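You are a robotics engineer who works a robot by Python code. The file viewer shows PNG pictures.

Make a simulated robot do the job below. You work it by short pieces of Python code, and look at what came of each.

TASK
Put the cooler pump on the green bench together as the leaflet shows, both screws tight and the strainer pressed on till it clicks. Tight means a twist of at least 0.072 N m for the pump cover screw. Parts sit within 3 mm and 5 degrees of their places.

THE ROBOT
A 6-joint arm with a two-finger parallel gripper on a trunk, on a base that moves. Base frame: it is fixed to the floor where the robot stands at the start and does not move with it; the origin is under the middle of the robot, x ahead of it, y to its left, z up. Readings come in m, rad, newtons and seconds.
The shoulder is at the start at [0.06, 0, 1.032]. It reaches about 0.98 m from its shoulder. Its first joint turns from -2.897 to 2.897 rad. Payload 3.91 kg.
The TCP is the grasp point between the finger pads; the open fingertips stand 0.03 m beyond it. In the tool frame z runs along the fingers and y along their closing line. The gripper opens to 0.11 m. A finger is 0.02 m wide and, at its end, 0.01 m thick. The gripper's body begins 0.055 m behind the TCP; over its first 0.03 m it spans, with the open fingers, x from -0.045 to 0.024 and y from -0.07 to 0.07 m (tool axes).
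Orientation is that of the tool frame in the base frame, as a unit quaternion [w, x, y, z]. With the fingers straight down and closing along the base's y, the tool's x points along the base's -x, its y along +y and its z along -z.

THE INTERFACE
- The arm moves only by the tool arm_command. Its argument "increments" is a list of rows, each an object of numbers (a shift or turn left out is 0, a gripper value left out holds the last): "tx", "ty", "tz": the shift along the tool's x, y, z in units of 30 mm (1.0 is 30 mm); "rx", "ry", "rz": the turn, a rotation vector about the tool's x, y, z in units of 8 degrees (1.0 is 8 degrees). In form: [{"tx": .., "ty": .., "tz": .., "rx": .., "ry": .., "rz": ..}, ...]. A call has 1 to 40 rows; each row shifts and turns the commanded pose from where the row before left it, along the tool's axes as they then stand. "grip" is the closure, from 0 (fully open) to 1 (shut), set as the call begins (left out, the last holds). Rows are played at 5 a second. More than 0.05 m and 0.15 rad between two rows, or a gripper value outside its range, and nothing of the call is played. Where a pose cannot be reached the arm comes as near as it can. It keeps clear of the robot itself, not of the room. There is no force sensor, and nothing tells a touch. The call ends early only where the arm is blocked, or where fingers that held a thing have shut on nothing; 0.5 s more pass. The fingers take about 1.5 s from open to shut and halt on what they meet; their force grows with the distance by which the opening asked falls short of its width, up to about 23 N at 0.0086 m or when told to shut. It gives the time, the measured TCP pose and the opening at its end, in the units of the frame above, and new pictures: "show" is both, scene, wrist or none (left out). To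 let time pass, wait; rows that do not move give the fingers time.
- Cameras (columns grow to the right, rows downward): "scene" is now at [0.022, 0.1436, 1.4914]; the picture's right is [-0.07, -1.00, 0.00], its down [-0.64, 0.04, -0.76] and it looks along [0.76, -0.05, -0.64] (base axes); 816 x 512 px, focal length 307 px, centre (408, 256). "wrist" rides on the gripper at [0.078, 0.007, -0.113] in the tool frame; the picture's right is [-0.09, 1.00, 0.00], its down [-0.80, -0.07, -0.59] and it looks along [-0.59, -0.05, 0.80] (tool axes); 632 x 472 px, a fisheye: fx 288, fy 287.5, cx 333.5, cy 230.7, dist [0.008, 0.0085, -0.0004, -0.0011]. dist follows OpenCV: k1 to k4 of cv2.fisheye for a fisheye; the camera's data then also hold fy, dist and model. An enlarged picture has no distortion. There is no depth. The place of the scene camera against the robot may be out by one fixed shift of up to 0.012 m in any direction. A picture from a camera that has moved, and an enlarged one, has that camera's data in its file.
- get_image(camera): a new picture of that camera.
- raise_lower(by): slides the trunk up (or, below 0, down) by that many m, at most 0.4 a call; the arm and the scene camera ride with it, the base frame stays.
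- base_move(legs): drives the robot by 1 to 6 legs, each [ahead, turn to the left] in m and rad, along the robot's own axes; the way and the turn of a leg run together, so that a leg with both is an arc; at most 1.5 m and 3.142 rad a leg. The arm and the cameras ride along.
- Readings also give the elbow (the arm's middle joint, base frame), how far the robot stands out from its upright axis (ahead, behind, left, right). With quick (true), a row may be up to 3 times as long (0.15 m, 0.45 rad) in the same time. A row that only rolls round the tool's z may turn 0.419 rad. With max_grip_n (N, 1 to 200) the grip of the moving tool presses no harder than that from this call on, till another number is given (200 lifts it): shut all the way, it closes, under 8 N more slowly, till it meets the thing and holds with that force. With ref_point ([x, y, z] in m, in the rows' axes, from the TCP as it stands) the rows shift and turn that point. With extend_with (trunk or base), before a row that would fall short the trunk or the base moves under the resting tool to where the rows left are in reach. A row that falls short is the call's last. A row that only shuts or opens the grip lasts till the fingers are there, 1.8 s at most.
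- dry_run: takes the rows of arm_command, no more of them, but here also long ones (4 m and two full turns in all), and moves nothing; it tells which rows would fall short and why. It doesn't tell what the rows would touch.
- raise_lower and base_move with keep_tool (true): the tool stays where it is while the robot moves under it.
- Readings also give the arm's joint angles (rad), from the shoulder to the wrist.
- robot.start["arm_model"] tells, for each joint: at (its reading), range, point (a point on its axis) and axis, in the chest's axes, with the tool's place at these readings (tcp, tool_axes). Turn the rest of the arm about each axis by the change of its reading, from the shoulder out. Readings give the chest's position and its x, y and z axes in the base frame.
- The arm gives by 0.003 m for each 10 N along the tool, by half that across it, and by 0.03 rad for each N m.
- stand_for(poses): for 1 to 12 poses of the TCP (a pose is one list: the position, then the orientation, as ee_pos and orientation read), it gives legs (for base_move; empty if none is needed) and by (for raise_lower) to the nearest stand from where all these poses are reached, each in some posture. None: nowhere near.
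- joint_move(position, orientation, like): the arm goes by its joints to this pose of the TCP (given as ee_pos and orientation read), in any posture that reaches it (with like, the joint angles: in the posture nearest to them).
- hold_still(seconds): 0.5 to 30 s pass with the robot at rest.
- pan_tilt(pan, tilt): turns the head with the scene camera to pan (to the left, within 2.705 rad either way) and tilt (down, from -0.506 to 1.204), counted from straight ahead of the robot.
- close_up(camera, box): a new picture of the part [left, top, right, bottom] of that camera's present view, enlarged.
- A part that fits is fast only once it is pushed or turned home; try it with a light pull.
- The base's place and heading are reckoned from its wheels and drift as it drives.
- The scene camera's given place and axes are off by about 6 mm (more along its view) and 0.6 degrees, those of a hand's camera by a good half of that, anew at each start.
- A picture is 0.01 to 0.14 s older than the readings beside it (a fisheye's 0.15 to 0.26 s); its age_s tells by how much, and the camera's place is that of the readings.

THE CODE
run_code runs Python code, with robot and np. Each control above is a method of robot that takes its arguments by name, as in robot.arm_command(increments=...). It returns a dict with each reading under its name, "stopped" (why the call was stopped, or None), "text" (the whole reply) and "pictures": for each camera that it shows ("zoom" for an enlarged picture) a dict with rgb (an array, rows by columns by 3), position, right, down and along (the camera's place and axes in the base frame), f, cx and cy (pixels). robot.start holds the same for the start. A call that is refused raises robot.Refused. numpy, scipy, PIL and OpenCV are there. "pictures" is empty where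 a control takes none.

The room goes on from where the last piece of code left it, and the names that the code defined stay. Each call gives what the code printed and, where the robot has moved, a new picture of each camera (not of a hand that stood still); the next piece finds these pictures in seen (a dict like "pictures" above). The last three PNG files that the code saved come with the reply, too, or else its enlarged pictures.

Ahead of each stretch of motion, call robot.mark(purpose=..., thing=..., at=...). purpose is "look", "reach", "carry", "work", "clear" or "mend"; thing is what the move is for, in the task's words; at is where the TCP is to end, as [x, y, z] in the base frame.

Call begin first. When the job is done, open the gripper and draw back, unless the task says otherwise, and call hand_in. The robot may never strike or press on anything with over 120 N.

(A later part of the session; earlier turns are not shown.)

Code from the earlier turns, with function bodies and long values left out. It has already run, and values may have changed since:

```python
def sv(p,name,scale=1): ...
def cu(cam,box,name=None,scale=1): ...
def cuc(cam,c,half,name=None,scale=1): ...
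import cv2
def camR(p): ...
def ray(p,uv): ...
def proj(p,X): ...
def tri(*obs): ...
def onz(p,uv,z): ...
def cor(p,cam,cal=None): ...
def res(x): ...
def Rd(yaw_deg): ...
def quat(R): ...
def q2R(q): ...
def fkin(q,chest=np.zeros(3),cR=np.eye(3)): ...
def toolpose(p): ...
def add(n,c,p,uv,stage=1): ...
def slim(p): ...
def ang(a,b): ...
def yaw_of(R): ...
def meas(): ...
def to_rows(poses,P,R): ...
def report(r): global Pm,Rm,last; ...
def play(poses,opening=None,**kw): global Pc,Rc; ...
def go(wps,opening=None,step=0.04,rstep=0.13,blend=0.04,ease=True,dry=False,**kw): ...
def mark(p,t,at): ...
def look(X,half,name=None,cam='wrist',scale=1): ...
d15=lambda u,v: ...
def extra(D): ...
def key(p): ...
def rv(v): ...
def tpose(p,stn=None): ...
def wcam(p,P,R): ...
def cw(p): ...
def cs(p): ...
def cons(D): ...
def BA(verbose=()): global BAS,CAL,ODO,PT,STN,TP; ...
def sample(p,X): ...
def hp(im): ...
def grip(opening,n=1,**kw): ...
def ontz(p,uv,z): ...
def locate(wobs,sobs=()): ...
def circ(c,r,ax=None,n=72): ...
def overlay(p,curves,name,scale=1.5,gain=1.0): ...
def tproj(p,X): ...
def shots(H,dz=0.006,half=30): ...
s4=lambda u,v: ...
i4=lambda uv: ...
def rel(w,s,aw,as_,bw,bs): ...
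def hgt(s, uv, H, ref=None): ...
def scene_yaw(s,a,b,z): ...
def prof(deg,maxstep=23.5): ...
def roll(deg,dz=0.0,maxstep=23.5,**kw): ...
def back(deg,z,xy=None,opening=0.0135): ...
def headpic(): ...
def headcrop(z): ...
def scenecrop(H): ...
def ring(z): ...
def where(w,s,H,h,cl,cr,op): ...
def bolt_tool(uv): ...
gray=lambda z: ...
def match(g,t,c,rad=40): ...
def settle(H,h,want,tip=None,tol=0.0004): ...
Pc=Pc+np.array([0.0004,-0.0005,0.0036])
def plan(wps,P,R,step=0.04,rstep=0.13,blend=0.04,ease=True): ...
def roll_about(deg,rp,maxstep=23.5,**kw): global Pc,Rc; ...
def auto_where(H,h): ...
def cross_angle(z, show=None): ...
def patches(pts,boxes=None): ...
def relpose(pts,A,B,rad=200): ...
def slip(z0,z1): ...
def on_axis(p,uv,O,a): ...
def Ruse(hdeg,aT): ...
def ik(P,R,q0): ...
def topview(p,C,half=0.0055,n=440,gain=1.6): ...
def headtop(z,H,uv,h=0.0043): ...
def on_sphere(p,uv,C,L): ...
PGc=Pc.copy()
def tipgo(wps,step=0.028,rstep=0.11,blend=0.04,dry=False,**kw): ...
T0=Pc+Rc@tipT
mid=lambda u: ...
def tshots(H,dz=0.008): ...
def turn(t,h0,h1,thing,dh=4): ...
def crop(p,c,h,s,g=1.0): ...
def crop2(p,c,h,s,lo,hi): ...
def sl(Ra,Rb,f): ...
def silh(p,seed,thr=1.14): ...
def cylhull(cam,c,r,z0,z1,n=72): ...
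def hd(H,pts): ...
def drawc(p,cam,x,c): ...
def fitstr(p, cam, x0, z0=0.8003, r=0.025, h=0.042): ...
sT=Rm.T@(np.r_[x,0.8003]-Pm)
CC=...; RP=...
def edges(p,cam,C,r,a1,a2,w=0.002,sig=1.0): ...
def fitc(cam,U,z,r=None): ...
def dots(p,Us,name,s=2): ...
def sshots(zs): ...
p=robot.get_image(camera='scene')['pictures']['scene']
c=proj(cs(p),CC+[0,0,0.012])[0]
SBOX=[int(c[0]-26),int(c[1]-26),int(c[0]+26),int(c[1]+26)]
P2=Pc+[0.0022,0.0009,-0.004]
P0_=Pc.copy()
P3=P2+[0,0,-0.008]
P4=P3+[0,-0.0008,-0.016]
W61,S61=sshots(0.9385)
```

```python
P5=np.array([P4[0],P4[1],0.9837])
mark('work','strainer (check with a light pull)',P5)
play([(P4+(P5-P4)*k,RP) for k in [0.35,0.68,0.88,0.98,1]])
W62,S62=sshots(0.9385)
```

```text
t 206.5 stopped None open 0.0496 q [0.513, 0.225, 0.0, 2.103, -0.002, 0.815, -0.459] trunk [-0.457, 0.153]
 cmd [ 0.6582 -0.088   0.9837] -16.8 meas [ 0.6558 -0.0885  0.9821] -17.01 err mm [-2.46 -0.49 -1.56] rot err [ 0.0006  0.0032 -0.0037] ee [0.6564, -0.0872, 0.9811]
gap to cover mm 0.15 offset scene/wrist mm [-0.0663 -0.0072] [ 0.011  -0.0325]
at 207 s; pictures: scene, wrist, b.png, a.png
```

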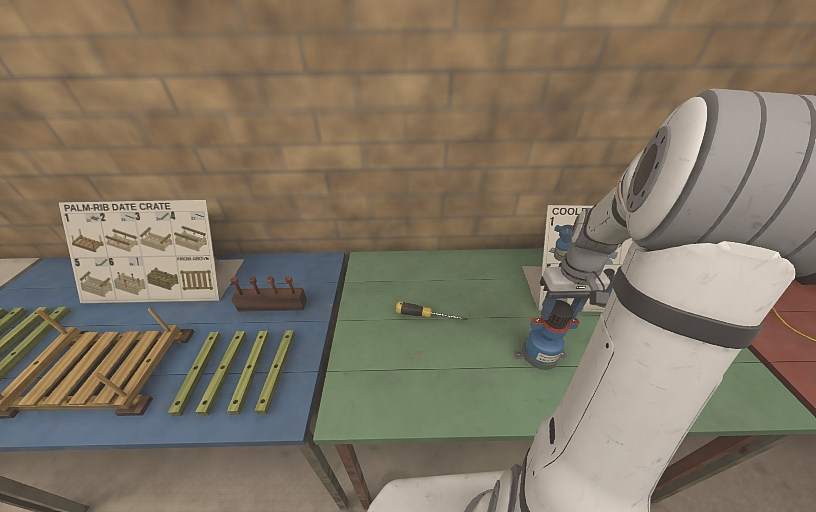

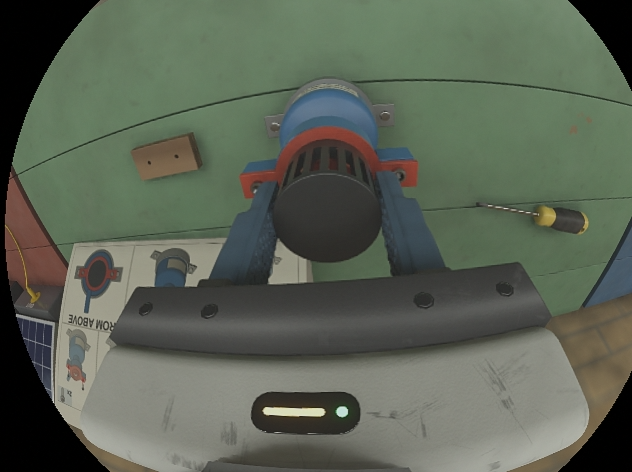

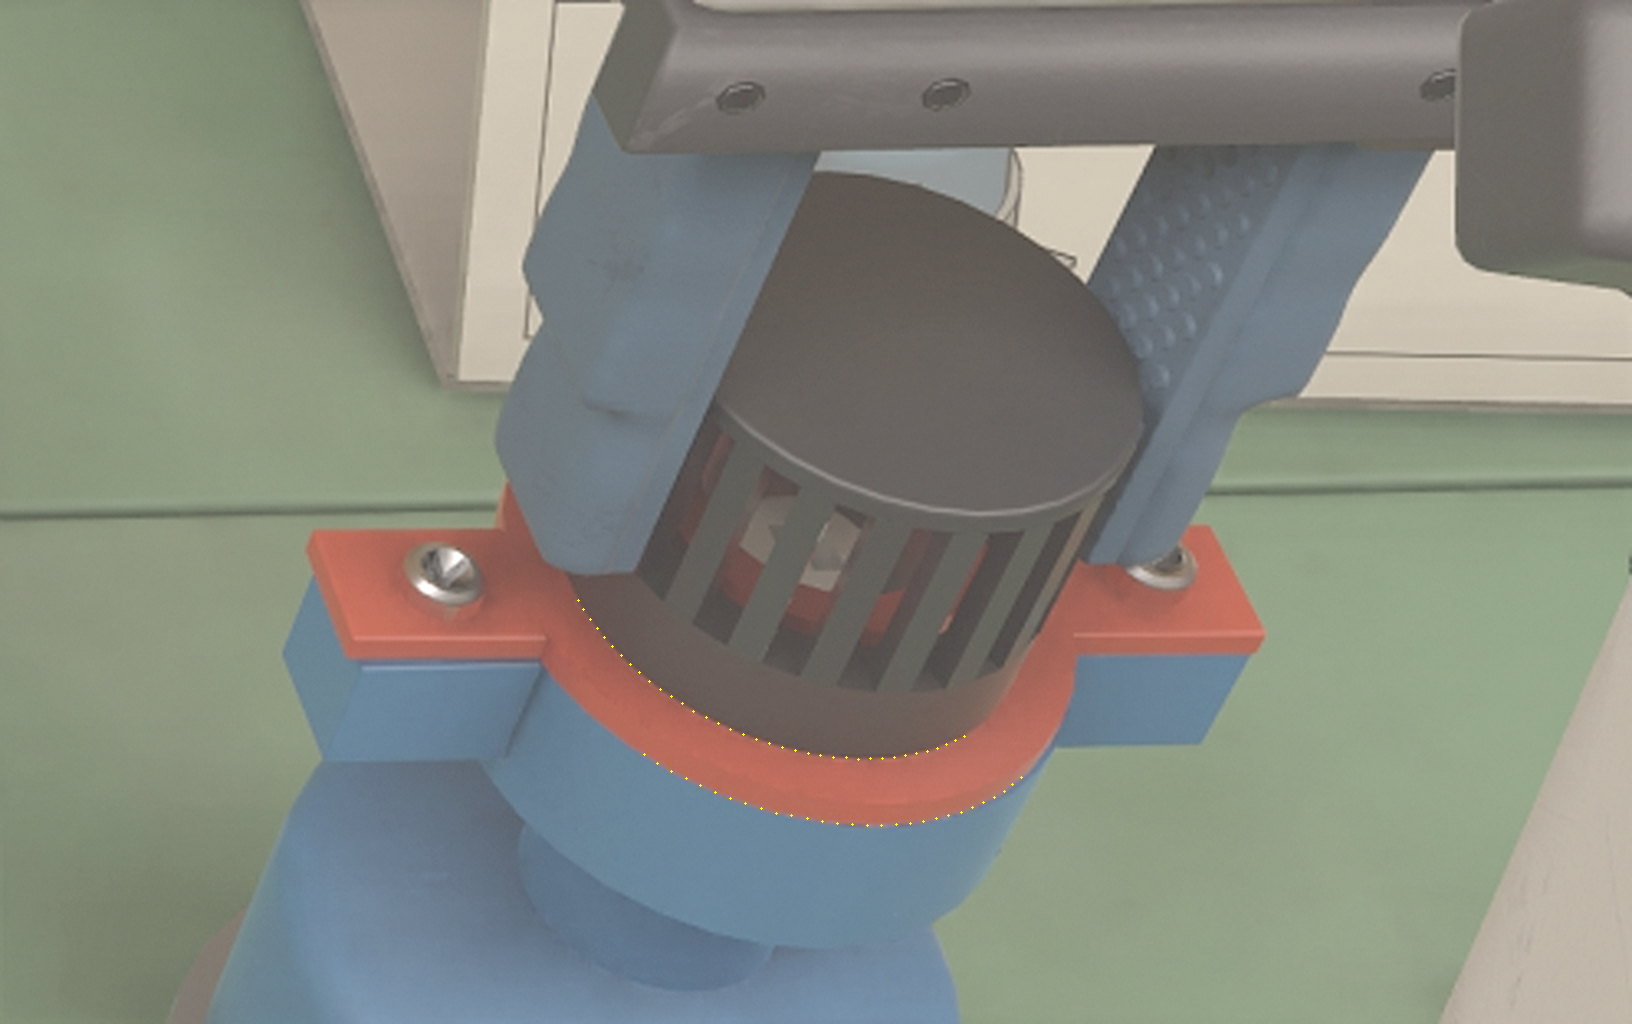

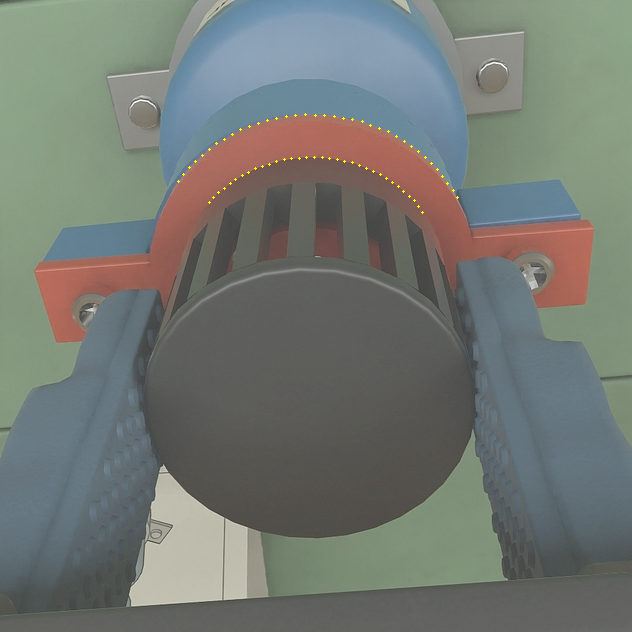

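```python
g1=cv2.cvtColor(W61['rgb'],cv2.COLOR_RGB2GRAY); g2=cv2.cvtColor(W62['rgb'],cv2.COLOR_RGB2GRAY)
pts=np.array([[143,110],[492,76],[523,33],[108,76],[592,222],[36,264],[535,272],[88,312],[316,186],[262,192],[365,193]],np.float32)
q,st,e=cv2.calcOpticalFlowPyrLK(g1,g2,pts,None,winSize=(25,25),maxLevel=1); print(np.round(q-pts,2)); print(W61['f'])
```

```text
[[ -0.14   0.24]
 [ -0.08   0.16]
 [  4.54  -0.3 ]
 [-17.99   0.06]
 [ 55.67 -16.81]
 [-44.68  -7.95]
 [  0.2   -0.06]
 [  0.08  -0.15]
 [ -6.35 -24.83]
 [ -6.49  -3.83]
 [ -3.91 -10.16]]
858.4
at 207 s; pictures: none, as the robot has not moved
```

```python
PE=np.array([0.645,-0.10,1.125])
mark('clear','strainer',PE)
grip(0.068)
go([(np.array([0.6575,-0.088,1.04]),RP),(PE,RP)],opening=0.11,step=0.03)
F=robot.get_image(camera='scene')['pictures']['scene']
S63=look(CC+[0,0,-0.03],45,'b.png','scene',1.6); W63=look(CC,70,'a.png',scale=1.5)
Sd=look((PGc+T0)/2,55,'c.png','scene')
print(proj(cs(Sd),[PT['sdtip'],PT['sdhole']]))
Us=edges(S63,cs(S63),np.array([0.6578,-0.0883,0.9371]),0.025,-45,65,0.002); print(fitc(cs(S63),Us,0.9371,0.025))
print(proj(cs(F),[PT['leaf'],PT['bt1'],PT['bt2']]))
```

```text
t 207.3 stopped None open 0.0682 q [0.513, 0.223, 0.0, 2.1, -0.002, 0.82, -0.459] trunk [-0.457, 0.153]
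 cmd [ 0.6582 -0.088   0.9837] -16.8 meas [ 0.6563 -0.0875  0.9842] -17.03 err mm [-1.94  0.48  0.47] rot err [ 0.0014  0.0012 -0.004 ] ee [0.657, -0.087, 0.9847]
t 209.3 stopped None open 0.1098 q [0.557, 0.063, 0.0, 1.88, -0.002, 1.201, -0.503] trunk [-0.457, 0.153]
 cmd [ 0.645 -0.1    1.125] -16.8 meas [ 0.6434 -0.1002  1.1242] -17.0 err mm [-1.62 -0.19 -0.77] rot err [ 0.0006  0.0007 -0.0035] ee [0.6445, -0.1002, 1.1248]
[[560.3483 286.3153]
 [253.1635 215.7682]]
(array([ 0.658 , -0.0884]), 0.025, 0.03)
[[542.2123 308.1583]
 [634.4063 352.6114]
 [601.3319 353.2409]]
at 209 s; pictures: scene, wrist, b.png, a.png, c.png
```

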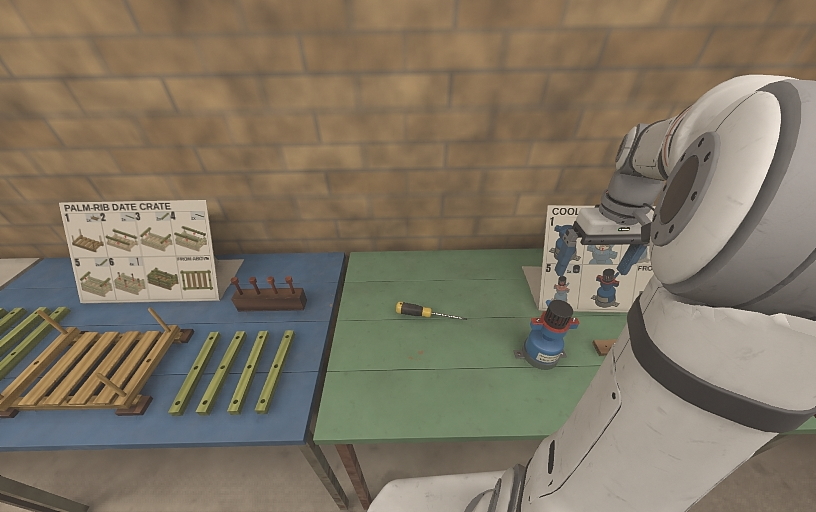

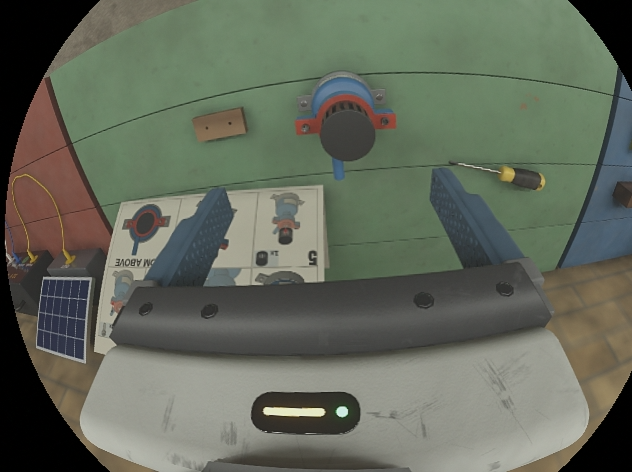

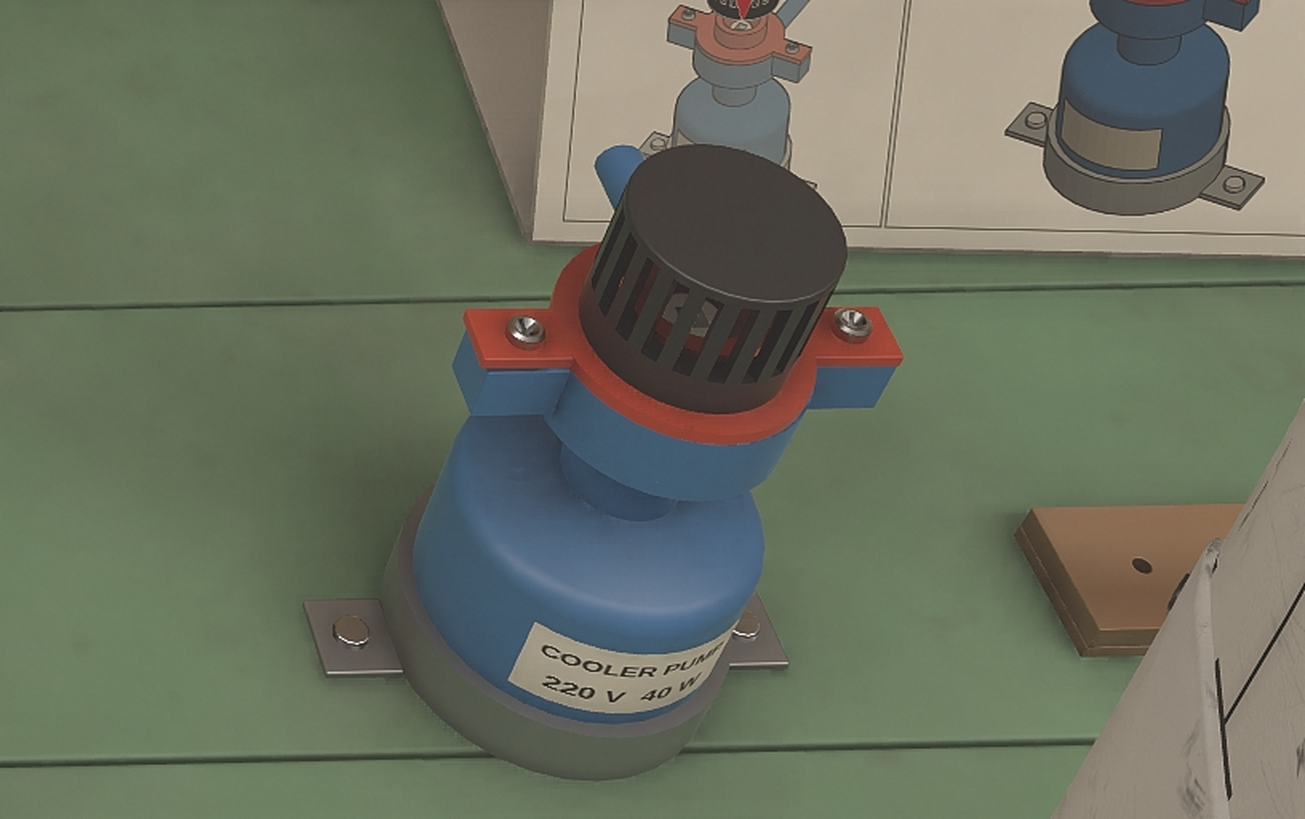

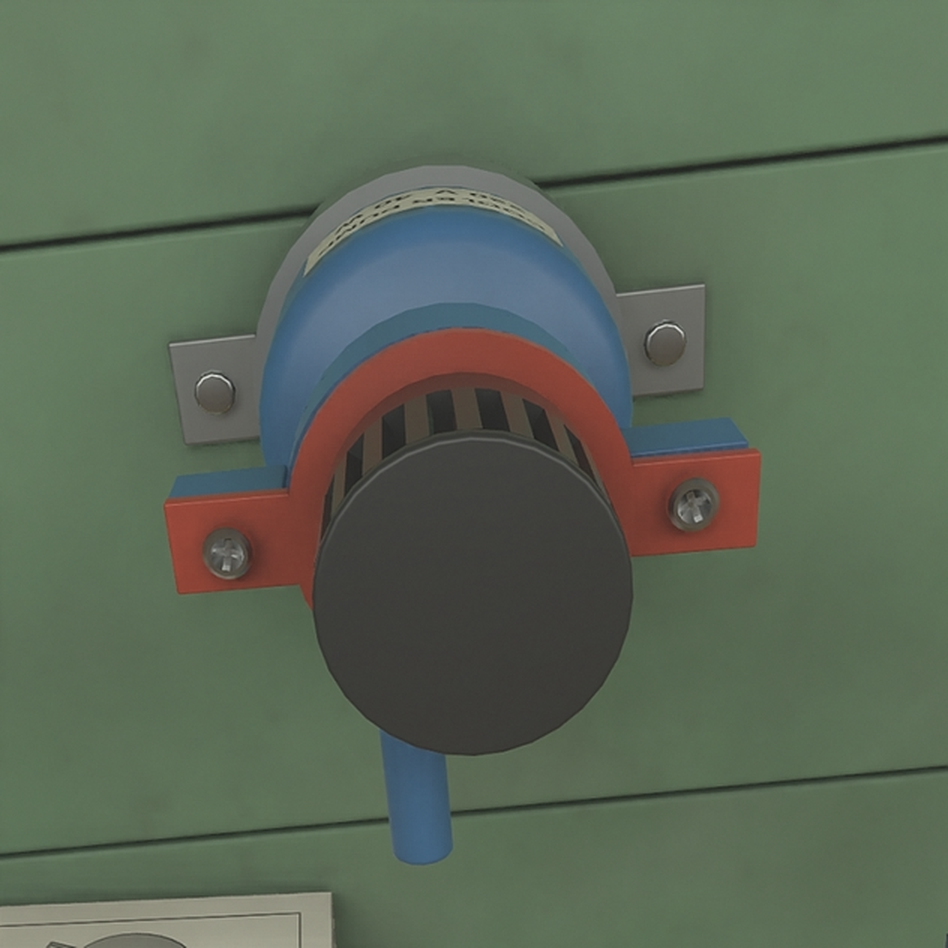

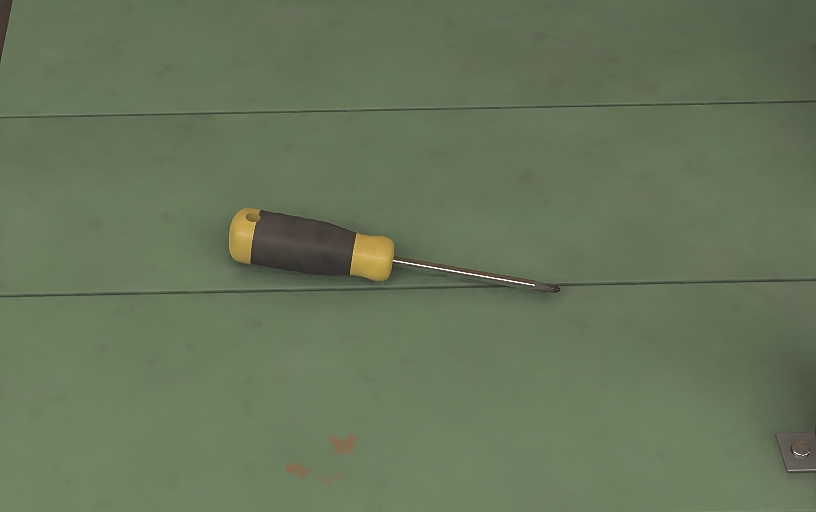

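Request:
hand_in()

```text
Handed in.
```

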